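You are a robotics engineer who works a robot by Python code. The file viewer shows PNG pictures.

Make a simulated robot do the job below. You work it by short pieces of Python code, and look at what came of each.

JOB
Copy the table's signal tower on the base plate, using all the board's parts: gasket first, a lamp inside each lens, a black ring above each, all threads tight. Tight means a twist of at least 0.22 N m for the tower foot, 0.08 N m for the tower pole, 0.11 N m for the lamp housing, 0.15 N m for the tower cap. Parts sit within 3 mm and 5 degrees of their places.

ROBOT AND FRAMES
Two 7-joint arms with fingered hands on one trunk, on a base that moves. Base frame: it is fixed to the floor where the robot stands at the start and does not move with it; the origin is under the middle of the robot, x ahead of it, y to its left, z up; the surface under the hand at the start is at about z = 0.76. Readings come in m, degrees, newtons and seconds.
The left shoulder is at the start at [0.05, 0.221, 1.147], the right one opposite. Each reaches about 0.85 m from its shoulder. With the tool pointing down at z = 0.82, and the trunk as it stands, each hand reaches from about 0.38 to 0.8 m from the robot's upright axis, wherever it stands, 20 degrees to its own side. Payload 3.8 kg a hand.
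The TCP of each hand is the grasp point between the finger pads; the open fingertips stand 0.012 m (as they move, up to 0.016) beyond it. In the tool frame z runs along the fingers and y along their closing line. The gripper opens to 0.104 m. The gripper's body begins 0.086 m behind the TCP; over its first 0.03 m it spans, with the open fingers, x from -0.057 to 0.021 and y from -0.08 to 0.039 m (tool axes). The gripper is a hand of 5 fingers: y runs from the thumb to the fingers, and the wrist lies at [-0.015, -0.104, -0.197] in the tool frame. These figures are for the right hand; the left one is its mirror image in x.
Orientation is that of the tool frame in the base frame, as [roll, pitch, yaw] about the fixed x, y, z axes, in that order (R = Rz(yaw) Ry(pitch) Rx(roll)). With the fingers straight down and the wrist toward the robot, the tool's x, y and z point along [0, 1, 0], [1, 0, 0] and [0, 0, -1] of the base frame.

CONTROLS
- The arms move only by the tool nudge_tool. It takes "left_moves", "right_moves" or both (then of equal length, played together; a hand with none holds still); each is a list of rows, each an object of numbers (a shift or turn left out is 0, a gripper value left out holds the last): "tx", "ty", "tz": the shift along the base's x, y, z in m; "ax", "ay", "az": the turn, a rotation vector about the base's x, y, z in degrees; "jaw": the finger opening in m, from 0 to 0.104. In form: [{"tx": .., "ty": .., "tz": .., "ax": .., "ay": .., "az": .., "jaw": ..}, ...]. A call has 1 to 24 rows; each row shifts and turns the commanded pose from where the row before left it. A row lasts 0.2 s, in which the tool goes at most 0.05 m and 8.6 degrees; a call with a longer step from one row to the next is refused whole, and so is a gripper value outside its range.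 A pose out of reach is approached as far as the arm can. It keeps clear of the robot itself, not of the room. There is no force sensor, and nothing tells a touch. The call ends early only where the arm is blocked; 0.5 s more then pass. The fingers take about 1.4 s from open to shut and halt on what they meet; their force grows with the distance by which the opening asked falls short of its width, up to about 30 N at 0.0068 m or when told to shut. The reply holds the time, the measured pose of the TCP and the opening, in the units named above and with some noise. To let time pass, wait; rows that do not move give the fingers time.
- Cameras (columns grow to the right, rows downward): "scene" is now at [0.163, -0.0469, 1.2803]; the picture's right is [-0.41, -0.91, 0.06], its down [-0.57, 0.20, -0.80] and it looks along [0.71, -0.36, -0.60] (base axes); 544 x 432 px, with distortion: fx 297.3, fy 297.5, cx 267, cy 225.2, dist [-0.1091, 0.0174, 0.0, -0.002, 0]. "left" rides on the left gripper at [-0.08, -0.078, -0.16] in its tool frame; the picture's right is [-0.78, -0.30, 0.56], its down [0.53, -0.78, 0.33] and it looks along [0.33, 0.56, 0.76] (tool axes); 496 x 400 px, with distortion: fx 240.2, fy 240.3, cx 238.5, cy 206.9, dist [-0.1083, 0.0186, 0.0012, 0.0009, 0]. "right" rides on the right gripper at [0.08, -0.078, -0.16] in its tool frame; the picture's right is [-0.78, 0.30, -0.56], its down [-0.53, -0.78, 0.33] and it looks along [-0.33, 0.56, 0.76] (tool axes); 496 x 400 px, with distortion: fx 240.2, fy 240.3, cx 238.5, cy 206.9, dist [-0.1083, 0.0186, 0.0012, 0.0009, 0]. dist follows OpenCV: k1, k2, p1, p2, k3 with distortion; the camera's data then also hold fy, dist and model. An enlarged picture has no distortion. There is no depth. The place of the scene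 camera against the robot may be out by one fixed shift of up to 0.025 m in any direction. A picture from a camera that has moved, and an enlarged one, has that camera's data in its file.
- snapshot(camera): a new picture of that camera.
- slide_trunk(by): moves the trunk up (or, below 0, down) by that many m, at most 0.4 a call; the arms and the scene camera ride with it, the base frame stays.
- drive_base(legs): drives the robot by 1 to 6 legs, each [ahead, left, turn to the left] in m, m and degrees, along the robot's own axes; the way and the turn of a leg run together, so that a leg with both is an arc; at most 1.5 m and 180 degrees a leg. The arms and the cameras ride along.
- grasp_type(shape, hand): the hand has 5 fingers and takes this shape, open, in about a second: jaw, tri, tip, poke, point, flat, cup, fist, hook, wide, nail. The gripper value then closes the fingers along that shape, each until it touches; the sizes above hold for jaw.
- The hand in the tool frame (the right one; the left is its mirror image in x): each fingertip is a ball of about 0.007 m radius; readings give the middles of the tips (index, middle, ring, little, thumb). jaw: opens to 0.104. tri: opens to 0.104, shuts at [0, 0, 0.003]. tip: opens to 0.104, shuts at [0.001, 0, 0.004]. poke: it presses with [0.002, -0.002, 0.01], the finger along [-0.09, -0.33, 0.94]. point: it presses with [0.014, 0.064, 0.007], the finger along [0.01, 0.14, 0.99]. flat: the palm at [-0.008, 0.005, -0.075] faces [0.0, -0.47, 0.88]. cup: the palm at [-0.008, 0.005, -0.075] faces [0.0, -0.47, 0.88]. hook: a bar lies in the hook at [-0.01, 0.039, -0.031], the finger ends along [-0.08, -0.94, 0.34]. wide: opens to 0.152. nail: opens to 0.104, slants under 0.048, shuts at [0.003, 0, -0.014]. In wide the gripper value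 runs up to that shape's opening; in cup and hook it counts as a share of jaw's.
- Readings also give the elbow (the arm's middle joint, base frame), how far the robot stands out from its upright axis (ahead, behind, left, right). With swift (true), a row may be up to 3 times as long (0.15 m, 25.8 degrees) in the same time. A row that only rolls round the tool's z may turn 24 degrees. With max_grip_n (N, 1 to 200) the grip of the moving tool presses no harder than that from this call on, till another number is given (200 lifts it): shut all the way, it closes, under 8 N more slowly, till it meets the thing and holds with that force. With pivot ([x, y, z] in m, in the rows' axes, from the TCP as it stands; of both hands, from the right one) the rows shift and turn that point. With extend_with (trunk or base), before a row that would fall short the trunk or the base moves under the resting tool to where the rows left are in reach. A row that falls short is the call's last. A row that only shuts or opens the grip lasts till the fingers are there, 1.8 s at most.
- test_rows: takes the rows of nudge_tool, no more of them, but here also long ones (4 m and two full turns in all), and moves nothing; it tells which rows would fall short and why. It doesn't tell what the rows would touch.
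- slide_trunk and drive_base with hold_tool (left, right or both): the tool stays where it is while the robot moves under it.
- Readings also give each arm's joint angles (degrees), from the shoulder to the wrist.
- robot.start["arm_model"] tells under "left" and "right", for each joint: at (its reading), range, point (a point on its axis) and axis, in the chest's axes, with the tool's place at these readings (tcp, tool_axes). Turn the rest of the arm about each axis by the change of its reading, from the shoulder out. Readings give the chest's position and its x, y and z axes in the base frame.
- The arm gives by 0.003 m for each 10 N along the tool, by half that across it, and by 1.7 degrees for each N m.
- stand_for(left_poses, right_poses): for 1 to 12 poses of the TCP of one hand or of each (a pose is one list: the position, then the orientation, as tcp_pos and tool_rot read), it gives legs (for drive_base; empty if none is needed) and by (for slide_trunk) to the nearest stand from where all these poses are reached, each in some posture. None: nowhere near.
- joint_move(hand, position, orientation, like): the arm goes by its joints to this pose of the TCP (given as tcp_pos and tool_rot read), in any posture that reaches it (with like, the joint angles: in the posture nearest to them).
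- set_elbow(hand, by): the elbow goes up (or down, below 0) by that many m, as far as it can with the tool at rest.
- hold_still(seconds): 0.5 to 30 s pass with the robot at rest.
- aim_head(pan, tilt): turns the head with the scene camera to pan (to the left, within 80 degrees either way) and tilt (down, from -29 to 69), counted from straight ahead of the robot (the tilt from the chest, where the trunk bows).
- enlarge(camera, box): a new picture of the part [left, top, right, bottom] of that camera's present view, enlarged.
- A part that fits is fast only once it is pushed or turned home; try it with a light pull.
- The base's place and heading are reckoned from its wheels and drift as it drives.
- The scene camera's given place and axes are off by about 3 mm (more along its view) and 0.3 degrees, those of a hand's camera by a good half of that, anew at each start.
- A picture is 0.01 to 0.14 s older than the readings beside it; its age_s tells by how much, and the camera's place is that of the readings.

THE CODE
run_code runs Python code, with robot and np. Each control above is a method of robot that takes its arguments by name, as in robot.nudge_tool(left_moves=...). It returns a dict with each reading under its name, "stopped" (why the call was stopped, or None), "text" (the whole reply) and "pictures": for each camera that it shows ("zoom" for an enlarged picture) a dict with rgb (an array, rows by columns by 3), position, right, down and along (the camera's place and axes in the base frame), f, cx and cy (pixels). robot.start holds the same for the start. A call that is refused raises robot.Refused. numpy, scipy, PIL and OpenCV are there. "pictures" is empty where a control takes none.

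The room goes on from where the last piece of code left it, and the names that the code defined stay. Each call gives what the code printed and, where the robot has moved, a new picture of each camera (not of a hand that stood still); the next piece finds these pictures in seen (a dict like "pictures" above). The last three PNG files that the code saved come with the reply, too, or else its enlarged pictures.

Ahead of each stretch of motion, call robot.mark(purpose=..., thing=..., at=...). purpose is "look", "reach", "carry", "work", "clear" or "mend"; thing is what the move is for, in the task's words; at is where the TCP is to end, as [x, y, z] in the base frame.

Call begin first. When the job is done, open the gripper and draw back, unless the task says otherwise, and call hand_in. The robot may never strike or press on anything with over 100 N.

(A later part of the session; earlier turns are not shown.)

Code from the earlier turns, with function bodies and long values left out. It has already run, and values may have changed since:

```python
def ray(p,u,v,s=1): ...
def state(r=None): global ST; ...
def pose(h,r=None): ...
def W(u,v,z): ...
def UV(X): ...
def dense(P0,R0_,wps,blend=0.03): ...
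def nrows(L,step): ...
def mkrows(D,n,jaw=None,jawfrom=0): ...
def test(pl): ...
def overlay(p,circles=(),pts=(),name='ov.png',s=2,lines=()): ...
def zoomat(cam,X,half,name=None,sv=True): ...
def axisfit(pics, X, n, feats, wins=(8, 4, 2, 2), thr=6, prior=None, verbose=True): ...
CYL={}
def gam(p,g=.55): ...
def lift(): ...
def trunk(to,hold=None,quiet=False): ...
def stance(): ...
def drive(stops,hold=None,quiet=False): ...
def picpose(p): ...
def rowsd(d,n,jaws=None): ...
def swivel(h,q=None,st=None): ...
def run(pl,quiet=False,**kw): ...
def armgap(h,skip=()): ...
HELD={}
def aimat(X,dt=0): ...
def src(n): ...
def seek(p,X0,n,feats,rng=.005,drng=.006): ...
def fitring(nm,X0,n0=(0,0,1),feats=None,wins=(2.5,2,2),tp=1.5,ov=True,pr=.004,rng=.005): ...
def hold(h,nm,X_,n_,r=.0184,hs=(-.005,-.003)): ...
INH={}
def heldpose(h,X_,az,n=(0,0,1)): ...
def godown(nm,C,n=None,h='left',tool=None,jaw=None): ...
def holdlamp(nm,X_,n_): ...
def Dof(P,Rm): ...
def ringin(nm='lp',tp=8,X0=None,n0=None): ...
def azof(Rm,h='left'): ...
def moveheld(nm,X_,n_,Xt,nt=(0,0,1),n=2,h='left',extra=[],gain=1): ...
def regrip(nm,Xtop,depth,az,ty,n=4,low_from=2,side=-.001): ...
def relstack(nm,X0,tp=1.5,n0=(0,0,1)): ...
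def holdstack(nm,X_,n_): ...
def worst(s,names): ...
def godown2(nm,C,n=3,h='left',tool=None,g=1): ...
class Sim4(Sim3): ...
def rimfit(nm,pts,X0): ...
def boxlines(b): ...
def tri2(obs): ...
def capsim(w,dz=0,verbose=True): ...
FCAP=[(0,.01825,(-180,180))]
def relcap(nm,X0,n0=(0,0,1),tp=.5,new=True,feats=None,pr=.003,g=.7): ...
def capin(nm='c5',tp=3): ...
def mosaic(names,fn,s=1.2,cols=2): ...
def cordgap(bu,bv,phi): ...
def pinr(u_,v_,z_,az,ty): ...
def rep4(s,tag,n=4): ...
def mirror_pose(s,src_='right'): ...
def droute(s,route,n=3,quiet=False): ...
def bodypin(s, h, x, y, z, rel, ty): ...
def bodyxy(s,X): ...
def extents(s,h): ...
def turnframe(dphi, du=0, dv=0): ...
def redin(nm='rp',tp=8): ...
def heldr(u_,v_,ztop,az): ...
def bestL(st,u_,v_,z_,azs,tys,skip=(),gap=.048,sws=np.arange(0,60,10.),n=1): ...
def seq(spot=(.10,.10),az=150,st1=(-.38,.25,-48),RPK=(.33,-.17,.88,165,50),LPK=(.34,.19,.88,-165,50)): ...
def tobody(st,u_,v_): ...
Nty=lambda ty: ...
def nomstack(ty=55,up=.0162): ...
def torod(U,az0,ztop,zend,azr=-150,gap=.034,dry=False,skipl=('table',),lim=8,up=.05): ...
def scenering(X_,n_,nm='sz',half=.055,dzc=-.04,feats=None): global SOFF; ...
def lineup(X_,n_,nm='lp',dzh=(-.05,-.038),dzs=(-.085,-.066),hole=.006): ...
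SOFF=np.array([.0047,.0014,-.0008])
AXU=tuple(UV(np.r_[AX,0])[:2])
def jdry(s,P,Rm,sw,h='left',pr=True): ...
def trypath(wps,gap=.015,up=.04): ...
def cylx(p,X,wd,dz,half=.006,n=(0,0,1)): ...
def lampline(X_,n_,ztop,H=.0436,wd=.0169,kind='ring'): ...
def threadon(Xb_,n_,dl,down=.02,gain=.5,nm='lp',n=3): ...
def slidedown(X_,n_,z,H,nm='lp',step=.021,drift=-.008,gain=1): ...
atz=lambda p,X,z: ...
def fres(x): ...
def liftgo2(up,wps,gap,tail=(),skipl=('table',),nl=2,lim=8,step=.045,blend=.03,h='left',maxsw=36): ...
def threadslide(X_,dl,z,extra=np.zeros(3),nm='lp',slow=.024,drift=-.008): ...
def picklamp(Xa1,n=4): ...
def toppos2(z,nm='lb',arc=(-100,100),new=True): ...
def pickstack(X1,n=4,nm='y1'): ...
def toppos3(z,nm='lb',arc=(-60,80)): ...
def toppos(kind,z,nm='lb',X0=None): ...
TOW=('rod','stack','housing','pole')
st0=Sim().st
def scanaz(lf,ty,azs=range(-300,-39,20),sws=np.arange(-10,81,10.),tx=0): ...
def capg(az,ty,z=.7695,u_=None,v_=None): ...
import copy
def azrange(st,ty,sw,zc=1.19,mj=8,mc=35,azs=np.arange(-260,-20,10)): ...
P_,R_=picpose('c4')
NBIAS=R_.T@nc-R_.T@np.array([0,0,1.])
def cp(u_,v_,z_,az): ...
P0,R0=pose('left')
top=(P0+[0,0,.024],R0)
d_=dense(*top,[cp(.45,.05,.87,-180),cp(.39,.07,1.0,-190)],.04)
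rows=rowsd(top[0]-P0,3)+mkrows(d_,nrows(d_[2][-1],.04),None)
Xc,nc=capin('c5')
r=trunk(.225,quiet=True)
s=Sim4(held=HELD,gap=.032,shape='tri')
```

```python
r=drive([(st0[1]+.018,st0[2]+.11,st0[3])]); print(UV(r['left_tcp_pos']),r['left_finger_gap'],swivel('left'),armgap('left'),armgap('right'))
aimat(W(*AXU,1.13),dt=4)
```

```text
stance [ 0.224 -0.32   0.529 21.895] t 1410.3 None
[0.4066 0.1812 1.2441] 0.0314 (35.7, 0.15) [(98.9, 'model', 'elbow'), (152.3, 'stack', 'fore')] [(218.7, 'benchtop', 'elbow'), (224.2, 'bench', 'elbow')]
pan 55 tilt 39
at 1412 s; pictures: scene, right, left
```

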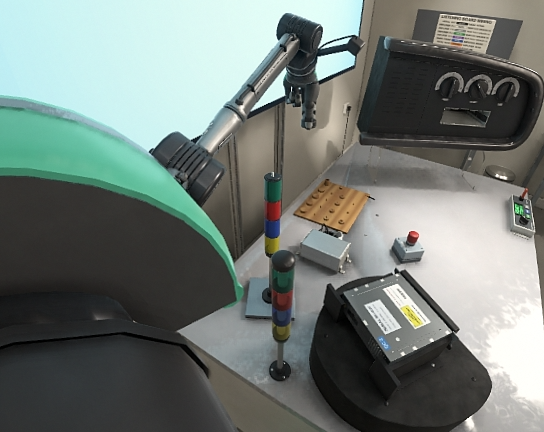

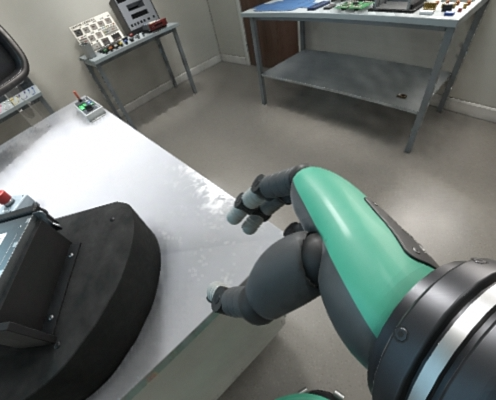

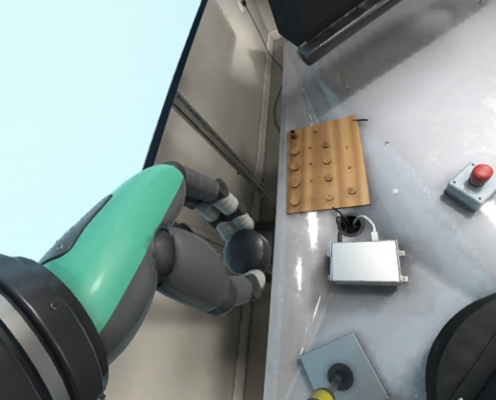

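```python
zoomat('scene',W(*AXU,1.17)+SOFF,.045,'sz',sv=False); Xs,ns=fitring(gam('sz',.7),W(*AXU,1.1827)+SOFF,n0=(0,0,1),ov=False,tp=1); print(Xs,UV(Xs),(Xs-W(*AXU,1.1827))*1e3)
overlay(gam('sz',.7),circles=[(Xs,.01454,ns),(Xs,.00452,ns),(Xs-ns*.003,.01836,ns)],name='ovs.png')
for dz in (0,.05,.08):
    s=Sim4(held=HELD,gap=.032,shape='tri')
    if dz: s.elbow('el','left',dz); rep4(s,'elbow %.2f'%dz,3)
    s.arms('over',blend=.04,left=[cp(.33,.187,1.244,-200),cp(*AXU,1.24,-215)]); rep4(s,'  over',3)
    s.skip=TOW; s.arms('set',left=[cp(*AXU,1.2,-215)]); rep4(s,'  set',3)
    s.arms('turn',blend=0.001,left=[cp(*AXU,1.2,a) for a in range(-207,-69,8)]); rep4(s,'  turn',3); s.arep(3)
```

```text
axisfit [0.2337 0.1849 1.1817] tilt(u,v) deg [-0.1  0.1] n 114 mad px 0.29
[ 0.5947 -0.084   1.1817] [0.2337 0.1849 1.1817] [ 3.3541  4.1211 -0.9572]
  over err 0.0000 [(34.7, 'rod', 'l', 'held'), (41.5, 'stack', 'l', 'held'), (55.4, 'cab', '', 'base')] self {'l': 233.6, 'r': -2.9} sw 49.5 -4.1 L [0.23 0.19 1.24] [  10.   59.   18.  115.   28. -115.   69.] R [-0.08  0.8   0.99]
  set err 0.0000 [(55.4, 'cab', '', 'base'), (118.4, 'screen', 'l', 'elbow'), (129.9, 'turn', 'r', 'tip')] self {'l': 243.1, 'r': -2.9} sw 49.6 -4.1 L [0.23 0.19 1.2 ] [   4.   56.   19.  116.   25. -111.   70.] R [-0.08  0.8   0.99]
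  turn err 0.0000 [(55.4, 'cab', '', 'base'), (102.8, 'screen', 'l', 'elbow'), (129.9, 'turn', 'r', 'tip')] self {'l': 235.6, 'r': -2.9} sw 50.1 -4.1 L [0.23 0.19 1.2 ] [  34.   65.   -1.   66.   96. -112.  -76.] R [-0.08  0.8   0.99]
   arm: [(102.8, 'screen', 'elbow', 'turn'), (105.5, 'model', 'elbow', 'over'), (154.1, 'stack', 'fore', 'over')] sw (37.7, 51.8) jm (0, np.int64(6))
elbow 0.05 err 0.0000 [(55.4, 'cab', '', 'base'), (101.8, 'model', 'l', 'elbow'), (129.9, 'turn', 'r', 'tip')] self {'l': 232.7, 'r': -2.9} sw 60.7 -4.1 L [0.41 0.18 1.24] [ 62.  65. -36.  69.  46. -80.  43.] R [-0.08  0.8   0.99]
  over err 0.0000 [(34.7, 'rod', 'l', 'held'), (41.5, 'stack', 'l', 'held'), (55.4, 'cab', '', 'base')] self {'l': 262.4, 'r': -2.9} sw 92.5 -4.1 L [0.23 0.19 1.24] [ 43.  98. -38. 115.  61. -91.  94.] R [-0.08  0.8   0.99]
  set err 0.0002 [(55.4, 'cab', '', 'base'), (65.2, 'screen', 'l', 'elbow'), (129.9, 'turn', 'r', 'tip')] self {'l': 286.7, 'r': -2.9} sw 96.4 -4.1 L [0.23 0.19 1.2 ] [ 41.  99. -42. 116.  58. -85.  98.] R [-0.08  0.8   0.99]
  turn err 0.0000 [(55.4, 'cab', '', 'base'), (55.8, 'screen', 'l', 'elbow'), (129.9, 'turn', 'r', 'tip')] self {'l': 273.0, 'r': -2.9} sw 81.3 -4.1 L [0.23 0.19 1.2 ] [ 64.  82. -56.  66. 121. -97. -81.] R [-0.08  0.8   0.99]
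   arm: [(55.8, 'screen', 'elbow', 'turn'), (101.8, 'model', 'elbow', 'el'), (153.4, 'stack', 'fore', 'el')] sw (36.6, 107.4) jm (18, np.int64(6))
elbow 0.08 err 0.0000 [(55.4, 'cab', '', 'base'), (101.8, 'model', 'l', 'elbow'), (129.9, 'turn', 'r', 'tip')] self {'l': 232.7, 'r': -2.9} sw 73.1 -4.1 L [0.41 0.18 1.24] [ 76.  70. -60.  69.  56. -75.  47.] R [-0.08  0.8   0.99]
  over err 0.0000 [(34.7, 'rod', 'l', 'held'), (41.5, 'stack', 'l', 'held'), (55.4, 'cab', '', 'base')] self {'l': 268.6, 'r': -2.9} sw 87.8 -4.1 L [0.23 0.19 1.24] [ 70.  96. -62. 115.  58. -94.  92.] R [-0.08  0.8   0.99]
  set err 0.0000 [(55.4, 'cab', '', 'base'), (63.8, 'screen', 'l', 'elbow'), (129.9, 'turn', 'r', 'tip')] self {'l': 288.4, 'r': -2.9} sw 91.6 -4.1 L [0.23 0.19 1.2 ] [ 67.  96. -66. 116.  55. -89.  96.] R [-0.08  0.8   0.99]
  turn err 0.0000 [(52.9, 'screen', 'l', 'elbow'), (55.4, 'cab', '', 'base'), (129.9, 'turn', 'r', 'tip')] self {'l': 280.4, 'r': -2.9} sw 85.1 -4.1 L [0.23 0.19 1.2 ] [ 78.  83. -73.  66. 124. -95. -82.] R [-0.08  0.8   0.99]
   arm: [(52.9, 'screen', 'elbow', 'turn'), (101.8, 'model', 'elbow', 'el'), (153.4, 'stack', 'fore', 'el')] sw (36.6, 96.8) jm (20, np.int64(6))
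at 1412 s; pictures: ovs.png
```

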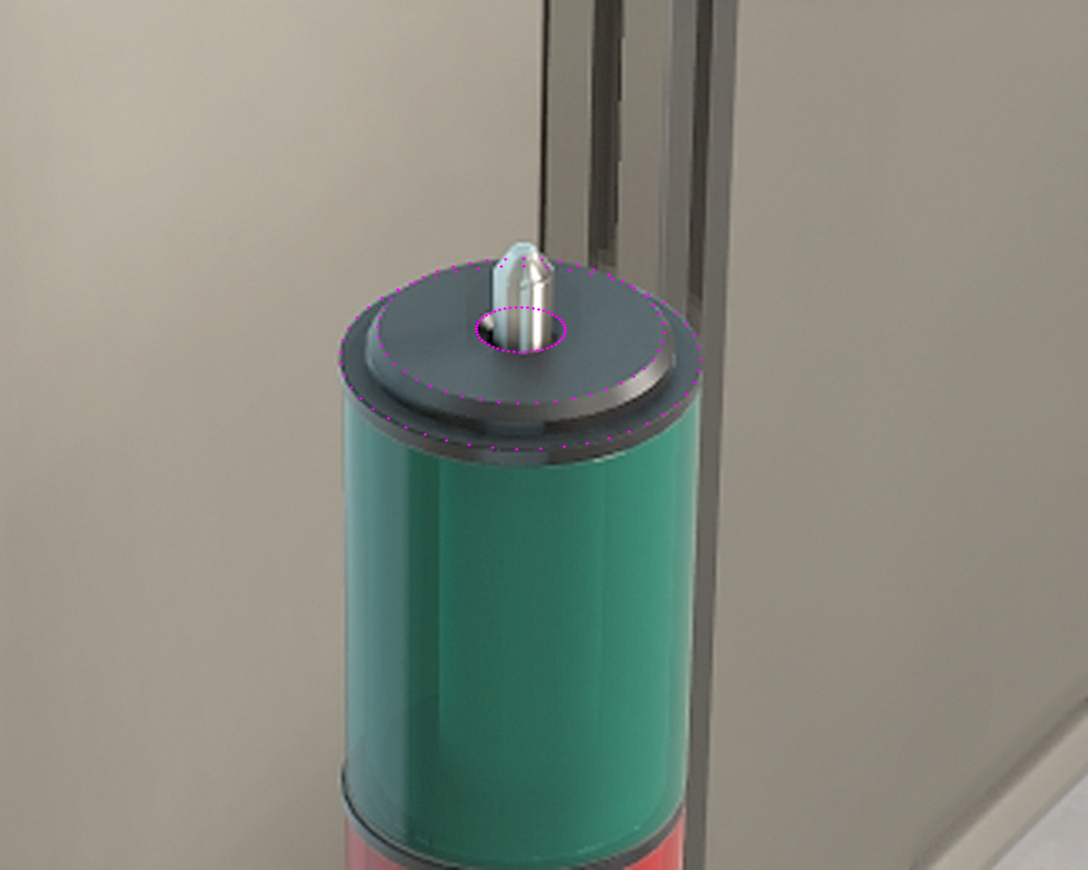

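```python
for dz in (.025,.035):
    s=Sim4(held=HELD,gap=.032,shape='tri'); s.elbow('el','left',dz); rep4(s,'elbow %.3f'%dz,1)
    s.arms('over',blend=.04,left=[cp(.33,.187,1.244,-200),cp(*AXU,1.24,-210)]); rep4(s,'  over',1)
    s.skip=TOW; s.arms('set',left=[cp(*AXU,1.2,-210)]); rep4(s,'  set',1)
    s.arms('turn',blend=0.001,left=[cp(*AXU,1.2,a) for a in range(-206,-69,8)]); rep4(s,'  turn',1); s.arep(2)
r=robot.set_elbow(hand='left',by=.03); state(r); print(r['time'],swivel('left'),r['left_joint angles'])
P0,R0=pose('left'); d_=dense(P0,R0,[cp(.33,.186,1.244,-200),cp(AXU[0],AXU[1]-.001,1.24,-210)],.04); rows=mkrows(d_,nrows(d_[2][-1],.035),None); print(len(rows),test({'left_moves':rows})[:60])
r=run({'left_moves':rows},quiet=True); print(UV(r['left_tcp_pos']),r['left_finger_gap'],swivel('left'),armgap('left'),r['left_joint angles'],r['time'])
zoomat('left',W(*AXU,1.205),.06,'hz',sv=True); zoomat('scene',W(*AXU,1.205)+SOFF,.055,'sz',sv=True)
```

```text
elbow 0.025 err 0.0000 [(55.4, 'cab', '', 'base')] self {'l': 232.7, 'r': -2.9} sw 48.3 -4.1 L [0.41 0.18 1.24] [ 55.  58. -20.  69.  36. -84.  38.] R [-0.08  0.8   0.99]
  over err 0.0002 [(34.7, 'rod', 'l', 'held')] self {'l': 250.5, 'r': -2.9} sw 63.7 -4.1 L [0.23 0.19 1.24] [  -5.   71.   26.  116.   42. -105.   75.] R [-0.08  0.8   0.99]
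  set err 0.0000 [(55.4, 'cab', '', 'base')] self {'l': 268.9, 'r': -2.9} sw 63.0 -4.1 L [0.23 0.19 1.2 ] [  -9.   67.   25.  117.   38. -102.   76.] R [-0.08  0.8   0.99]
  turn err 0.0002 [(55.4, 'cab', '', 'base')] self {'l': 252.8, 'r': -2.9} sw 58.9 -4.1 L [0.23 0.19 1.2 ] [  36.   70.  -10.   66.  103. -108.  -78.] R [-0.08  0.8   0.99]
   arm: [(80.5, 'screen', 'elbow', 'over'), (101.8, 'model', 'elbow', 'el')] sw (36.6, 71.8) jm (7, np.int64(6))
elbow 0.035 err 0.0000 [(55.4, 'cab', '', 'base')] self {'l': 232.7, 'r': -2.9} sw 53.6 -4.1 L [0.41 0.18 1.24] [ 57.  61. -26.  69.  41. -83.  40.] R [-0.08  0.8   0.99]
  over err 0.0002 [(34.7, 'rod', 'l', 'held')] self {'l': 256.3, 'r': -2.9} sw 102.7 -4.1 L [0.23 0.19 1.24] [ 28. 107. -27. 116.  67. -80.  93.] R [-0.08  0.8   0.99]
  set err 0.0002 [(55.4, 'cab', '', 'base')] self {'l': 278.7, 'r': -2.9} sw 105.1 -4.1 L [0.23 0.19 1.2 ] [ 26. 106. -32. 117.  63. -76.  97.] R [-0.08  0.8   0.99]
  turn err 0.0000 [(55.4, 'cab', '', 'base')] self {'l': 267.3, 'r': -2.9} sw 79.3 -4.1 L [0.23 0.19 1.2 ] [ 59.  81. -50.  66. 119. -98. -81.] R [-0.08  0.8   0.99]
   arm: [(57.3, 'screen', 'elbow', 'turn'), (101.8, 'model', 'elbow', 'el')] sw (36.6, 113.9) jm (17, np.int64(6))
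1412.7 (51.7, 0.15) [56.0, 60.0, -24.0, 68.9, 39.0, -83.2, 39.1]
7 every row is in reach
left fingertips at the last pose, as n
[0.2338 0.1879 1.2386] 0.0312 (104.7, 0.245) [(71.3, 'screen', 'elbow'), (219.6, 'rod', 'wr')] [25.9, 109.0, -25.9, 115.8, 68.5, -78.1, 93.1] 1414.5
at 1414 s; pictures: scene, left, hz.png, sz.png
```

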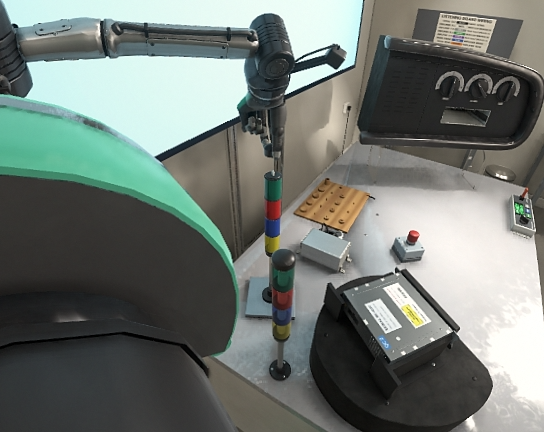

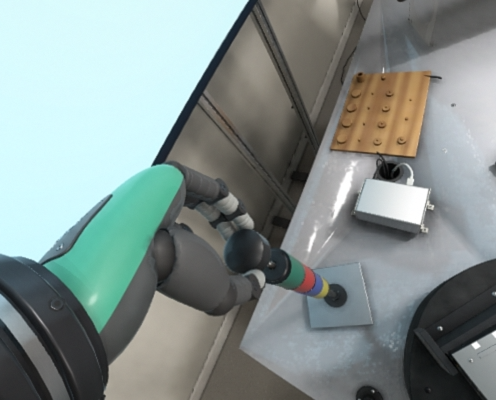

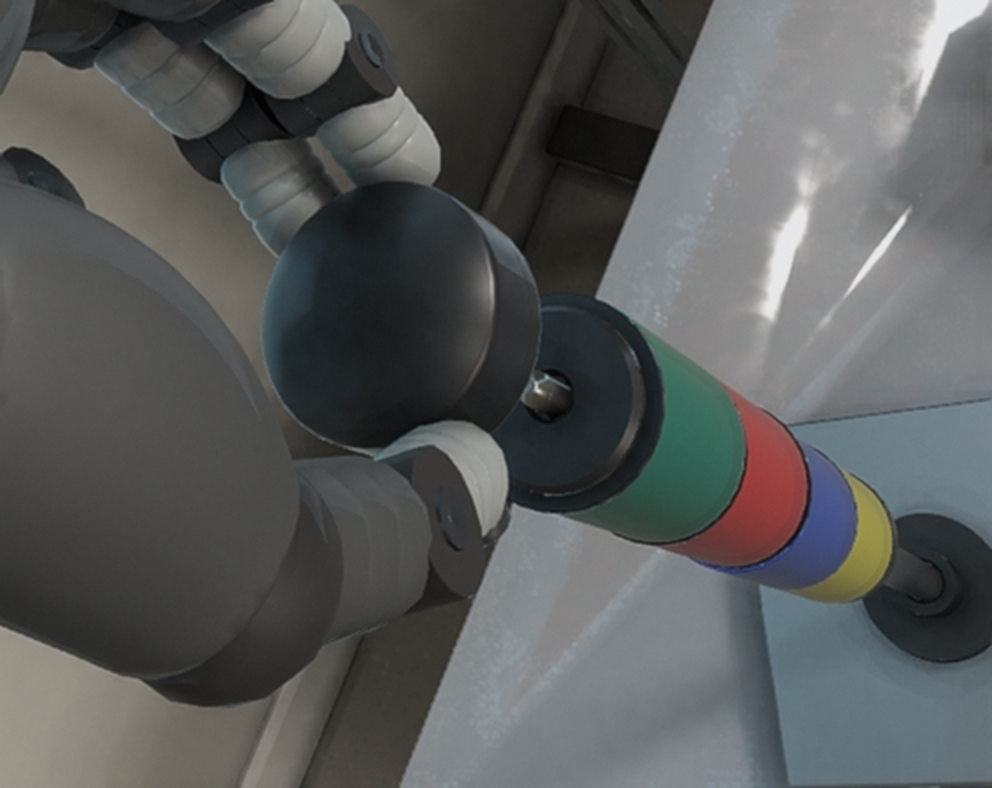

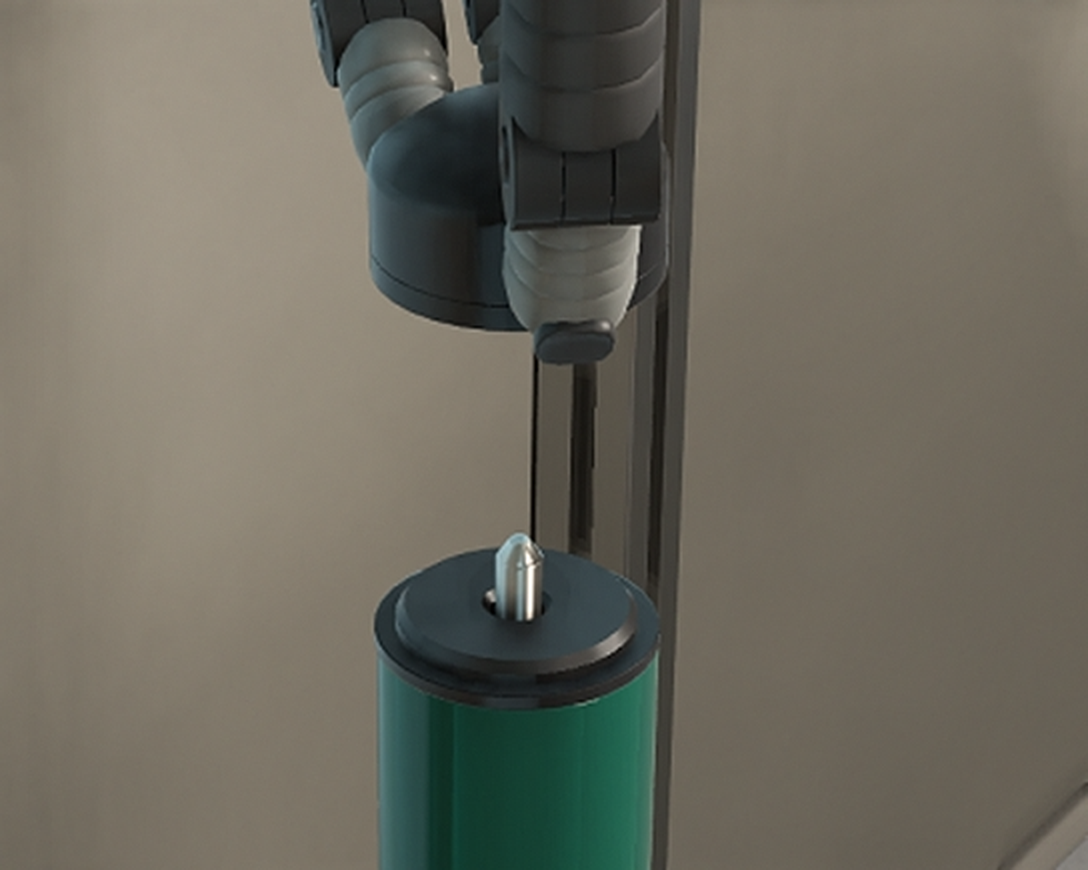

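```python
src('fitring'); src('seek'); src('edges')
P_,R_=picpose('hz'); X0=P_+R_@INH['left'][0]; n0=R_@INH['left'][1]; print('pred',X0,n0)
ph=gam('hz',.6)
Xc,nc=axisfit([ph],seek(ph,X0,n0,FCAP,.004,.002),n0,[(0,.01825,(-180,180)),(-.0135,.01825,(-60,70))],wins=(2.5,2,2),thr=3,prior=([.002]*3,1.5))
XRh,nRh=axisfit([ph],W(*AXU,1.1827)+[0,.001,0],(0,0,1),[(0,.01454,(-80,80)),(-.003,.01836,(-90,90)),(0,.00452,(-70,70))],wins=(5,3,2,2),thr=3,prior=([.004,.004,.001],.5))
print(Xc,nc,XRh,nRh,'d',((XRh-Xc)*1e3).round(1))
overlay(ph,circles=[(Xc,.01825,nc),(Xc-nc*.0135,.01825,nc),(XRh,.01454,nRh),(XRh-nRh*.003,.01836,nRh),(XRh,.00452,nRh)],name='ov.png')
ps=gam('sz',.7); Xs,ns=fitring(ps,Xs,n0=(0,0,1),ov=False,tp=.5)
m1,d1=cylx('sz',Xs,.0364,(-.04,-.012)); m2,d2=cylx('sz',Xs,.0365,(Xc[2]-XRh[2]-.011,Xc[2]-XRh[2]-.003)); m3,d3=cylx('sz',Xs,.006,(.001,.004),half=.002)
print(m1,'lens %.2f cap %.2f rod %.2f'%((d1-m1@Xs)*1e3,(d2-m2@Xs)*1e3,(d3-m3@Xs)*1e3),'hand says cap %.2f'%(m1@(Xc-XRh)*1e3))
Xcs=Xs+Xc-XRh; overlay(ps,circles=[(Xs,.01454,ns),(Xs-ns*.003,.01836,ns),(Xcs,.01825,nc),(Xcs-nc*.0143,.01825,nc)],name='ovs.png')
```

```text
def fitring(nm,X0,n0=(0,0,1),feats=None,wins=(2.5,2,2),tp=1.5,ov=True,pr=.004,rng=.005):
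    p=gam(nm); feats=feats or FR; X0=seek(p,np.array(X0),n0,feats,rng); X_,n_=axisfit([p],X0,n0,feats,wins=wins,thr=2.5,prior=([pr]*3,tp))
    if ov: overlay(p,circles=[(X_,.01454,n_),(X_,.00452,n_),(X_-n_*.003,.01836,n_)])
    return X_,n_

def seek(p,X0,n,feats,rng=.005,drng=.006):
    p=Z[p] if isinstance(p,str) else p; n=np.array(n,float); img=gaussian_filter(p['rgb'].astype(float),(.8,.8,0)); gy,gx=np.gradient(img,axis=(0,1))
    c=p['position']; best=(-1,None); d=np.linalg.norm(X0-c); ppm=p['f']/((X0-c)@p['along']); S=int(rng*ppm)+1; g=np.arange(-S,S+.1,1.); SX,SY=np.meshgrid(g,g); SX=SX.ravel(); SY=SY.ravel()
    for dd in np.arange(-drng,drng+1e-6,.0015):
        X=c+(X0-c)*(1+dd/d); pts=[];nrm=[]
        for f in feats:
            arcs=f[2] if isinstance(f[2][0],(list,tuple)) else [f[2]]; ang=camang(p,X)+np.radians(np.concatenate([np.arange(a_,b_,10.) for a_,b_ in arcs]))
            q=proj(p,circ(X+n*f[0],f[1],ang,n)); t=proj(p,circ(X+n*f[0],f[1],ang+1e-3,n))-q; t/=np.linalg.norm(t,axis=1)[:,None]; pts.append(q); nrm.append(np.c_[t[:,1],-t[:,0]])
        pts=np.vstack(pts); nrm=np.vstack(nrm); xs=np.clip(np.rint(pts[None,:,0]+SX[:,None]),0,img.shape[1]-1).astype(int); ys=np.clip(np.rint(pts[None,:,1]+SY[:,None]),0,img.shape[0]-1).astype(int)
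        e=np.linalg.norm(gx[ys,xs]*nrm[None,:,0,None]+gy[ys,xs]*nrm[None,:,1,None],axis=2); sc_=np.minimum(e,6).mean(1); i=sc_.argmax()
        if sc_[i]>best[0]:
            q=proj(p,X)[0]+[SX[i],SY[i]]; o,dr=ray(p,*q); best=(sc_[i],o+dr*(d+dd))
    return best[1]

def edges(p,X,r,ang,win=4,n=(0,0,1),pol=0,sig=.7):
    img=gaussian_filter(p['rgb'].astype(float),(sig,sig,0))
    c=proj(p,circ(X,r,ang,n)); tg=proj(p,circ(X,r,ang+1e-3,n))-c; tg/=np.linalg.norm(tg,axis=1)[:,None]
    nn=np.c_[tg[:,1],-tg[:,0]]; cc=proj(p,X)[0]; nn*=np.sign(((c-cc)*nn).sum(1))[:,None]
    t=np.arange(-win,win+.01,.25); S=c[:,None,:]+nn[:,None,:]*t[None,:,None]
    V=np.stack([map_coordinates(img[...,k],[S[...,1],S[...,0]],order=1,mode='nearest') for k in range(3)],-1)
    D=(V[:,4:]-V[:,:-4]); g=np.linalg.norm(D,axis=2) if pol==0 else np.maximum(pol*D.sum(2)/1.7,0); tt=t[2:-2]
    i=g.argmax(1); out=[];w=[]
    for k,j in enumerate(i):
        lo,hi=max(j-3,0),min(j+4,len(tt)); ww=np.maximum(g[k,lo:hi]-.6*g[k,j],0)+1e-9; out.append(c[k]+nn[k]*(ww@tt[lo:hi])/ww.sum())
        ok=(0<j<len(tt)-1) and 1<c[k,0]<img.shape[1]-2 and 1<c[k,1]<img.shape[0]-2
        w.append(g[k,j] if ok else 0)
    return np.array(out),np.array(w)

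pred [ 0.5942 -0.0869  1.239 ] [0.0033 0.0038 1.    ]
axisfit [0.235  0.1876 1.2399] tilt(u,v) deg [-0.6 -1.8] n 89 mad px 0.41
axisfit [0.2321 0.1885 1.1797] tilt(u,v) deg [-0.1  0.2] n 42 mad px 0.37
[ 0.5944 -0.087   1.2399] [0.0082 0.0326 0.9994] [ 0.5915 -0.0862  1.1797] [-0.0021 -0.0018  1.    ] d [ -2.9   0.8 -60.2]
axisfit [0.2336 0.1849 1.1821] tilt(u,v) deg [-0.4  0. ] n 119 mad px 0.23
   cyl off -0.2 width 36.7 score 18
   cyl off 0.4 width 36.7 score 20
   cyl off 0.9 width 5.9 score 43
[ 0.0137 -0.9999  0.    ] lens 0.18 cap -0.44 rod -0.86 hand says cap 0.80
at 1414 s; pictures: ov.png, ovs.png
```

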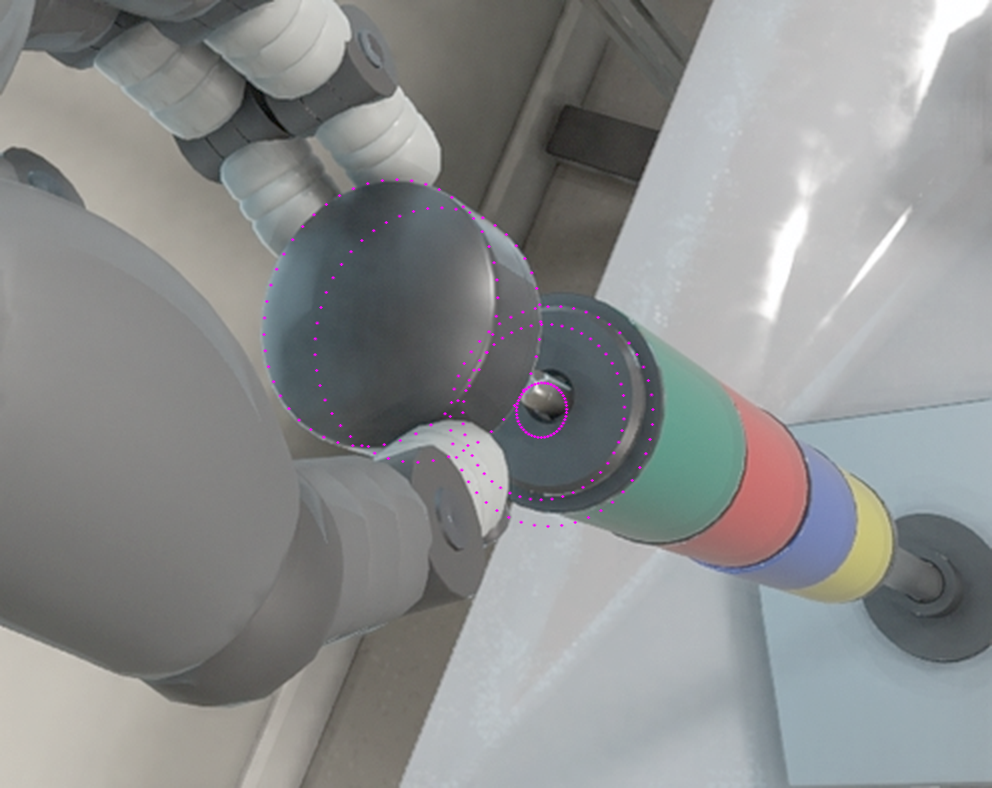

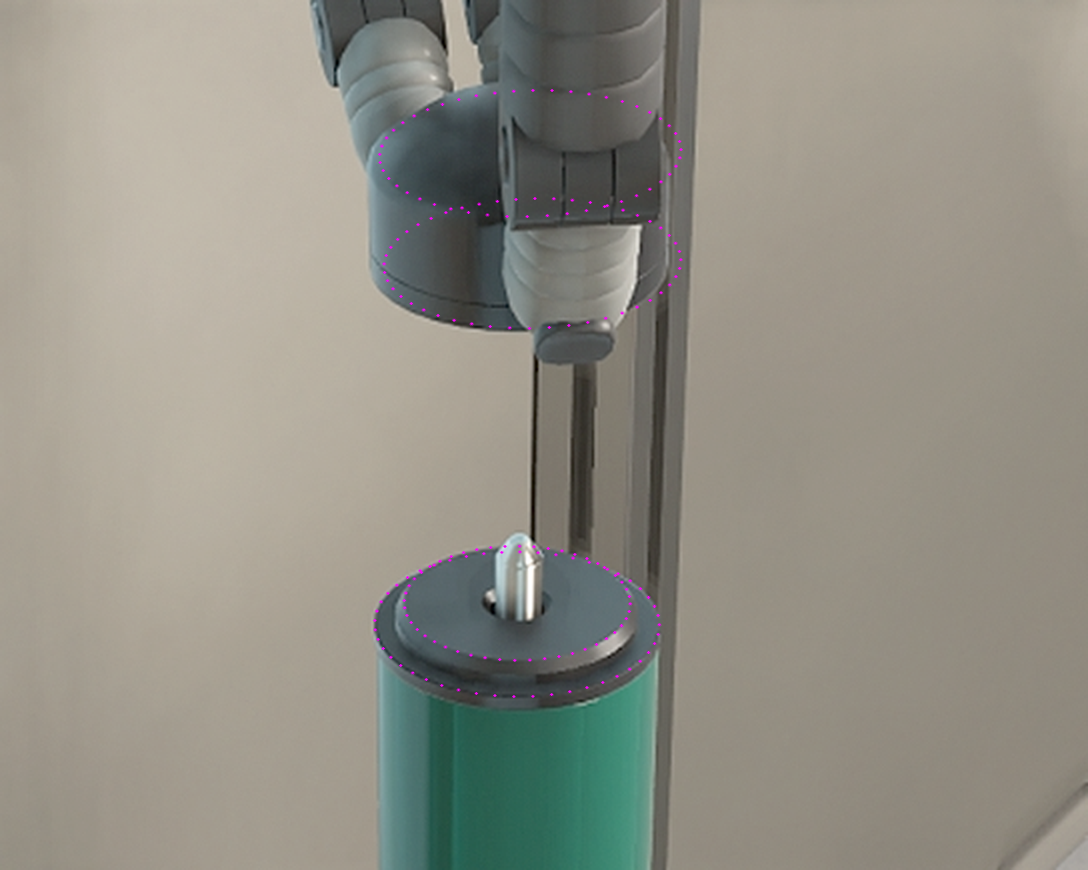

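```python
FRp=[(0,.01454,(-100,100)),(-.003,.01836,(-100,100)),(0,.00452,(-100,100))]
o,dr=ray(ph,548/2,396/2); X0r=o+dr*(1.1827-o[2])/dr[2]
XRh,nRh=axisfit([ph],X0r,(0,0,1),FRp,wins=(2.5,2,2),thr=3,prior=([.004,.004,.001],.5))
# lateral of the whole stack
for z0,z1 in [(-.045,-.012),(-.095,-.06)]:
    mh,dh=cylx(ph,XRh,.0364,(z0,z1),half=.003); print('stack lateral',mh.round(2),((dh-mh@XRh)*1e3).round(2))
print(XRh,'ring - cap(fit)',((XRh-Xc)*1e3).round(1),'ring - cap(pred)',((XRh-X0)*1e3).round(1))
o,dr=ray(ph,533/2,379/2); print('tip on z1.191',o+dr*(XRh[2]+.0085-o[2])/dr[2]-XRh)
overlay(ph,circles=[(X0,.01825,n0),(X0-n0*.0135,.01825,n0),(XRh,.01454,nRh),(XRh-nRh*.003,.01836,nRh),(XRh,.00452,nRh)],name='ov.png',pts=[XRh+[0,0,.0085]])
Xcs=Xs+X0-XRh; overlay(ps,circles=[(Xs,.01454,ns),(Xs-ns*.003,.01836,ns),(Xcs,.01825,n0),(Xcs-n0*.0143,.01825,n0)],name='ovs.png')
```

```text
axisfit [0.2346 0.1898 1.1818] tilt(u,v) deg [-0.2 -0.5] n 105 mad px 0.16
   cyl off -0.1 width 36.7 score 21
stack lateral [ 0.83 -0.56  0.  ] 0.12
   cyl off -0.0 width 36.2 score 16
stack lateral [ 0.83 -0.56  0.  ] 0.04
[ 0.593  -0.0887  1.1818] ring - cap(fit) [ -1.4  -1.7 -58.1] ring - cap(pred) [ -1.2  -1.7 -57.2]
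tip on z1.191 [ 0.0009 -0.0009  0.0085]
at 1414 s; pictures: ov.png, ovs.png
```

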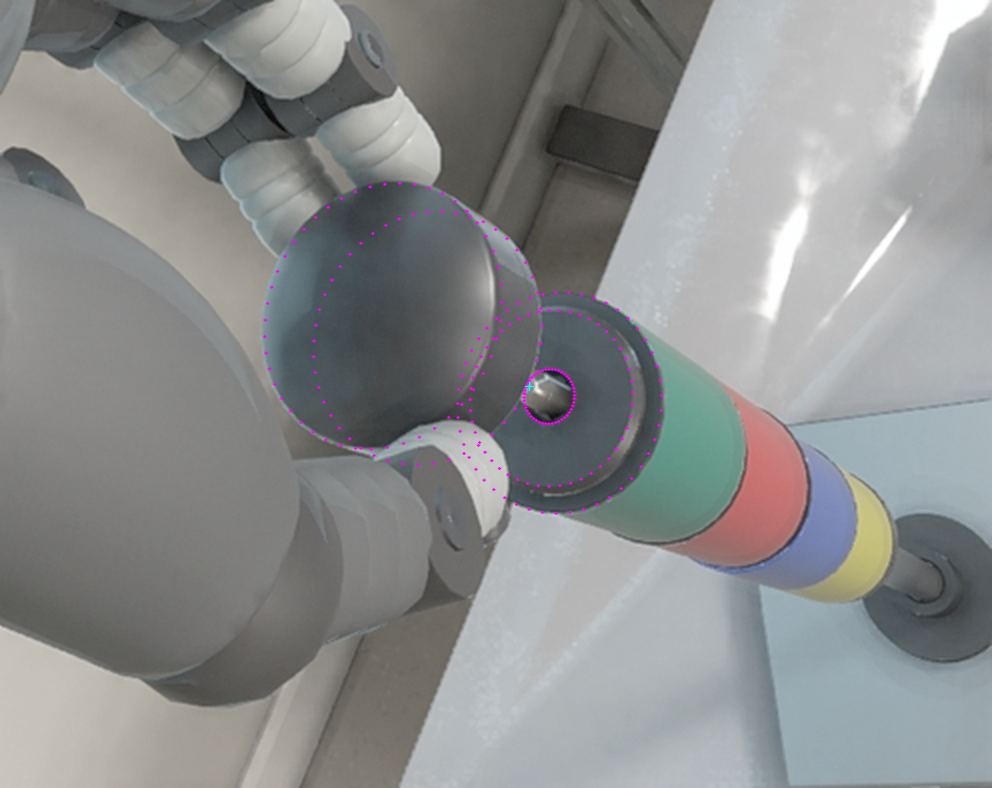

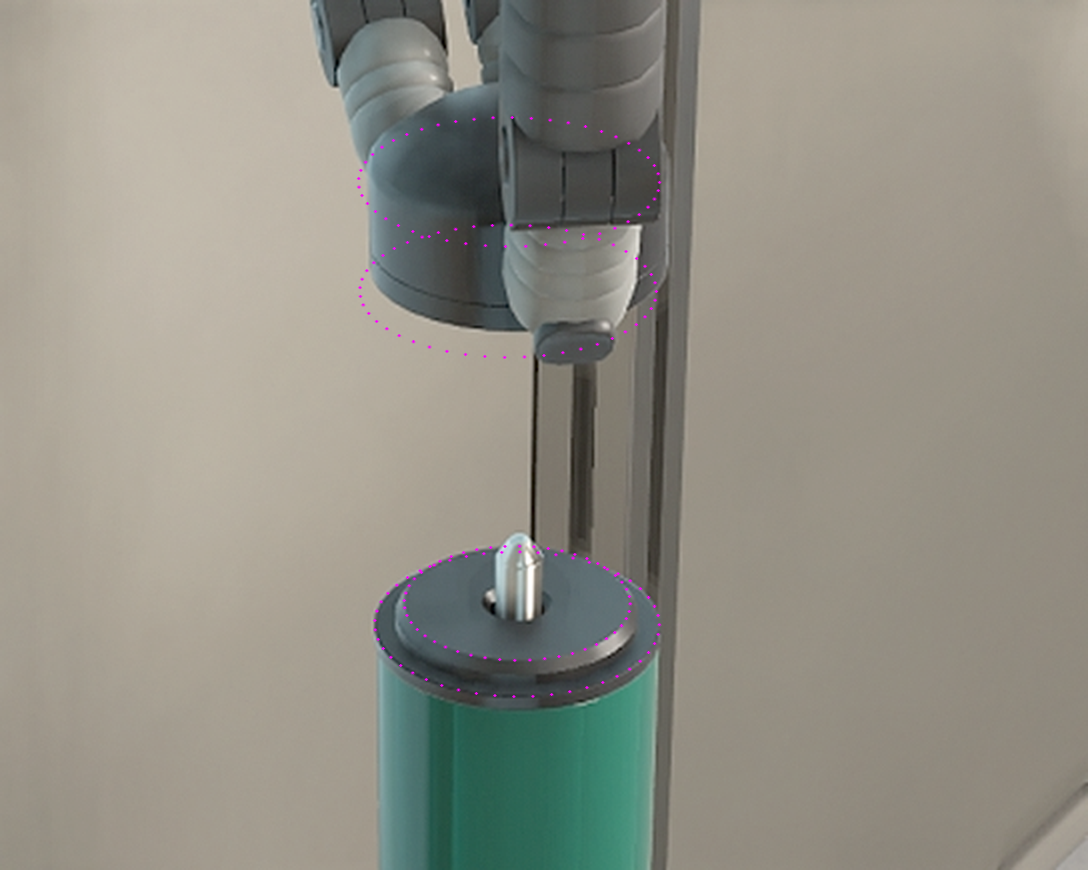

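```python
def capring(Xs0,dguess,rfe=FRp,sfe=None,XR0=None,show=True):
    zoomat('left',XRh+dguess*.5,.05,'hz',sv=False); zoomat('scene',Xs0+dguess*.5,.045,'sz',sv=False); ph=gam('hz',.6); ps=gam('sz',.7)
    P_,R_=picpose('hz'); Xp=P_+R_@INH['left'][0]; np_=R_@INH['left'][1]
    Xh,nh=axisfit([ph],seek(ph,Xp,np_,FCAP,.003,.0015),np_,[(0,.01825,(-180,180)),(-.0135,.01825,(-40,70))],wins=(2.5,2,2),thr=3,prior=([.002]*3,.7),verbose=False)
    Rh=seek(ph,Xh-dguess if XR0 is None else XR0,(0,0,1),rfe,.003,.0015); Rh,_=axisfit([ph],Rh,(0,0,1),rfe,wins=(2.5,2,2),thr=3,prior=([.003]*3,.2),verbose=False)
    sfe=sfe or [(-.003,.01836,(-100,100)),(0,.01454,(-90,90)),(-.0052,.01836,(-60,60))][:2]
    Rs,_=axisfit([ps],seek(ps,Xs0,(0,0,1),sfe,.002,.0001),(0,0,1),sfe,wins=(2.5,2,2),thr=3,prior=([.001]*3,.2),verbose=False)
    cfe=[(-.0143,.01825,(-100,100))]; Cs=seek(ps,Rs+dguess,np_,cfe,.0025,.0001); Cs,_=axisfit([ps],Cs,np_,cfe,wins=(2.5,2,2),thr=4,prior=([.001]*3,.3),verbose=False)
    def perp(p,X): d=X-p['position']; d/=np.linalg.norm(d); a=np.cross(d,[0,0,1.]); a/=np.linalg.norm(a); return np.array([a,np.cross(d,a)])
    Ah,As=perp(ph,Rh),perp(ps,Cs); A=np.vstack([Ah,As]); b=np.r_[Ah@(Xh-Rh),As@(Cs-Rs)]; d,res,_,_=np.linalg.lstsq(A,b,rcond=None)
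    print('cap rim - ring top mm',(d*1e3).round(1),'res',((A@d-b)*1e3).round(1),'hand only',((Xh-Rh)*1e3).round(1),'scene only',((Cs-Rs)*1e3).round(1),'tilt',np.degrees(np_[:2]).round(1),'fit',np.degrees(nh[:2]).round(1),'in tool',(R_.T@(Xh-P_)*1e3).round(1))
    if show:
        overlay(ph,circles=[(Xh,.01825,nh),(Xh-nh*.0135,.01825,nh),(Rh,.01454),(Rh-[0,0,.003],.01836)],name='ov.png'); overlay(ps,circles=[(Rs,.01454),(Rs-[0,0,.003],.01836),(Cs,.01825,np_),(Cs-np_*.0143,.01825,np_)],name='ovs.png')
    return d,Xh,np_,Rs
dC,Xh,nh,Rs=capring(Xs,np.array([0,.0004,.0604]))
```

```text
cap rim - ring top mm [ 0.4  0.6 61.1] res [ 0.1  0.1 -0.1 -0.1] hand only [ 1.2  1.9 58.1] scene only [ 0.3  0.4 61. ] tilt [0.2 0.2] fit [-0.7  2.7] in tool [ 0.3 -0.7 -1.7]
at 1414 s; pictures: ov.png, ovs.png
```

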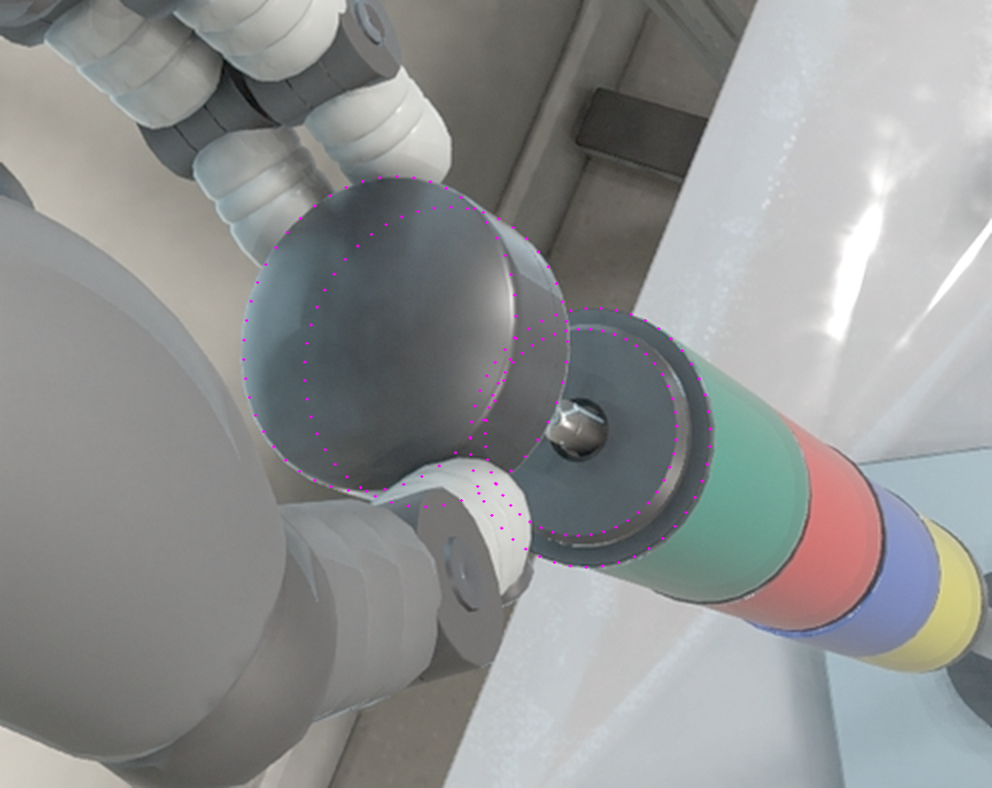

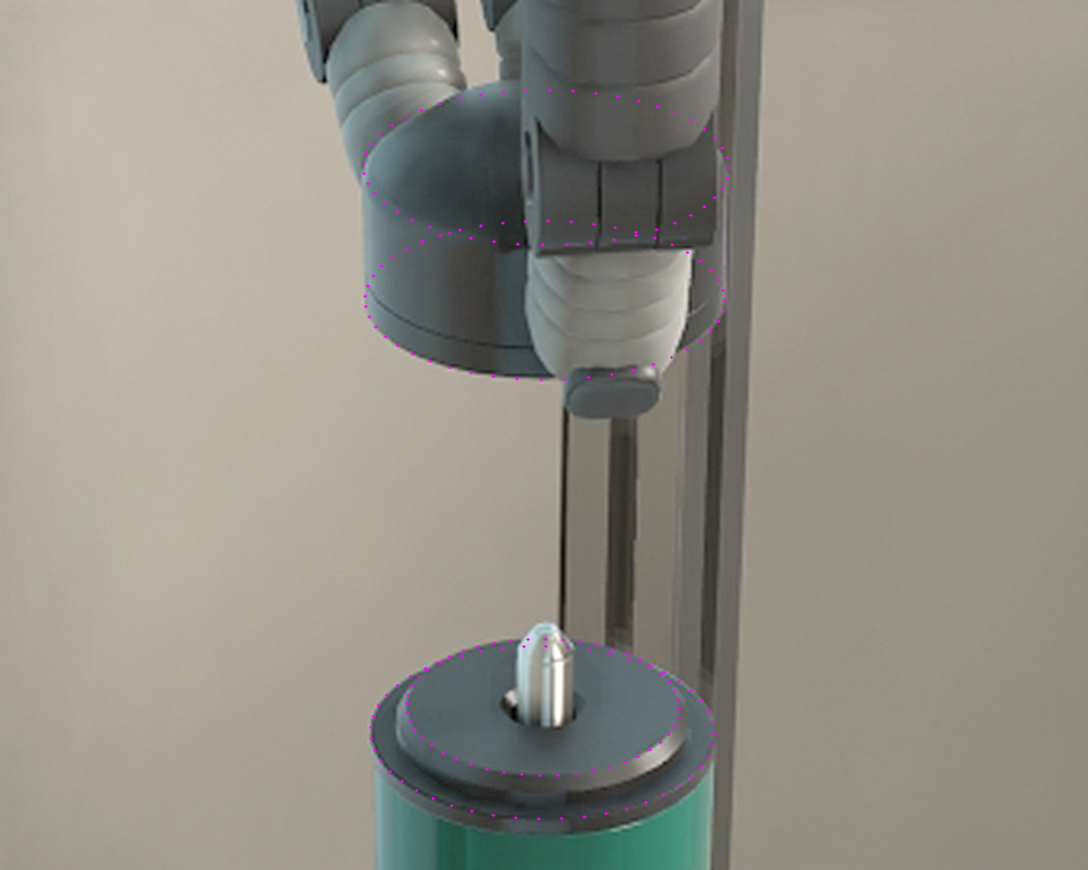

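```python
rows=rowsd(np.array([.0002,-.0006,-.035]),3)
r=robot.nudge_tool(left_moves=rows); state(r); print(r['time'],r['stopped'],r['left_finger_gap'],swivel('left'),r['left_joint angles'])
dC,Xh,nh,Rs=capring(Rs,np.array([.0005,0,.026]),rfe=[(0,.01454,(-60,45)),(-.003,.01836,(-75,60))])
```

```text
1415.6 None 0.0312 (106.6, 0.247) [24.5, 108.0, -30.1, 116.8, 64.7, -74.6, 96.6]
cap rim - ring top mm [-0.2  0.7 24.8] res [-0.1 -0.2  0.2  0.1] hand only [ 1.4  2.9 19.2] scene only [-0.4  0.9 25. ] tilt [0.3 0.1] fit [0.8 2.1] in tool [-0.1 -0.8 -1.9]
at 1416 s; pictures: scene, left, ov.png, ovs.png
```

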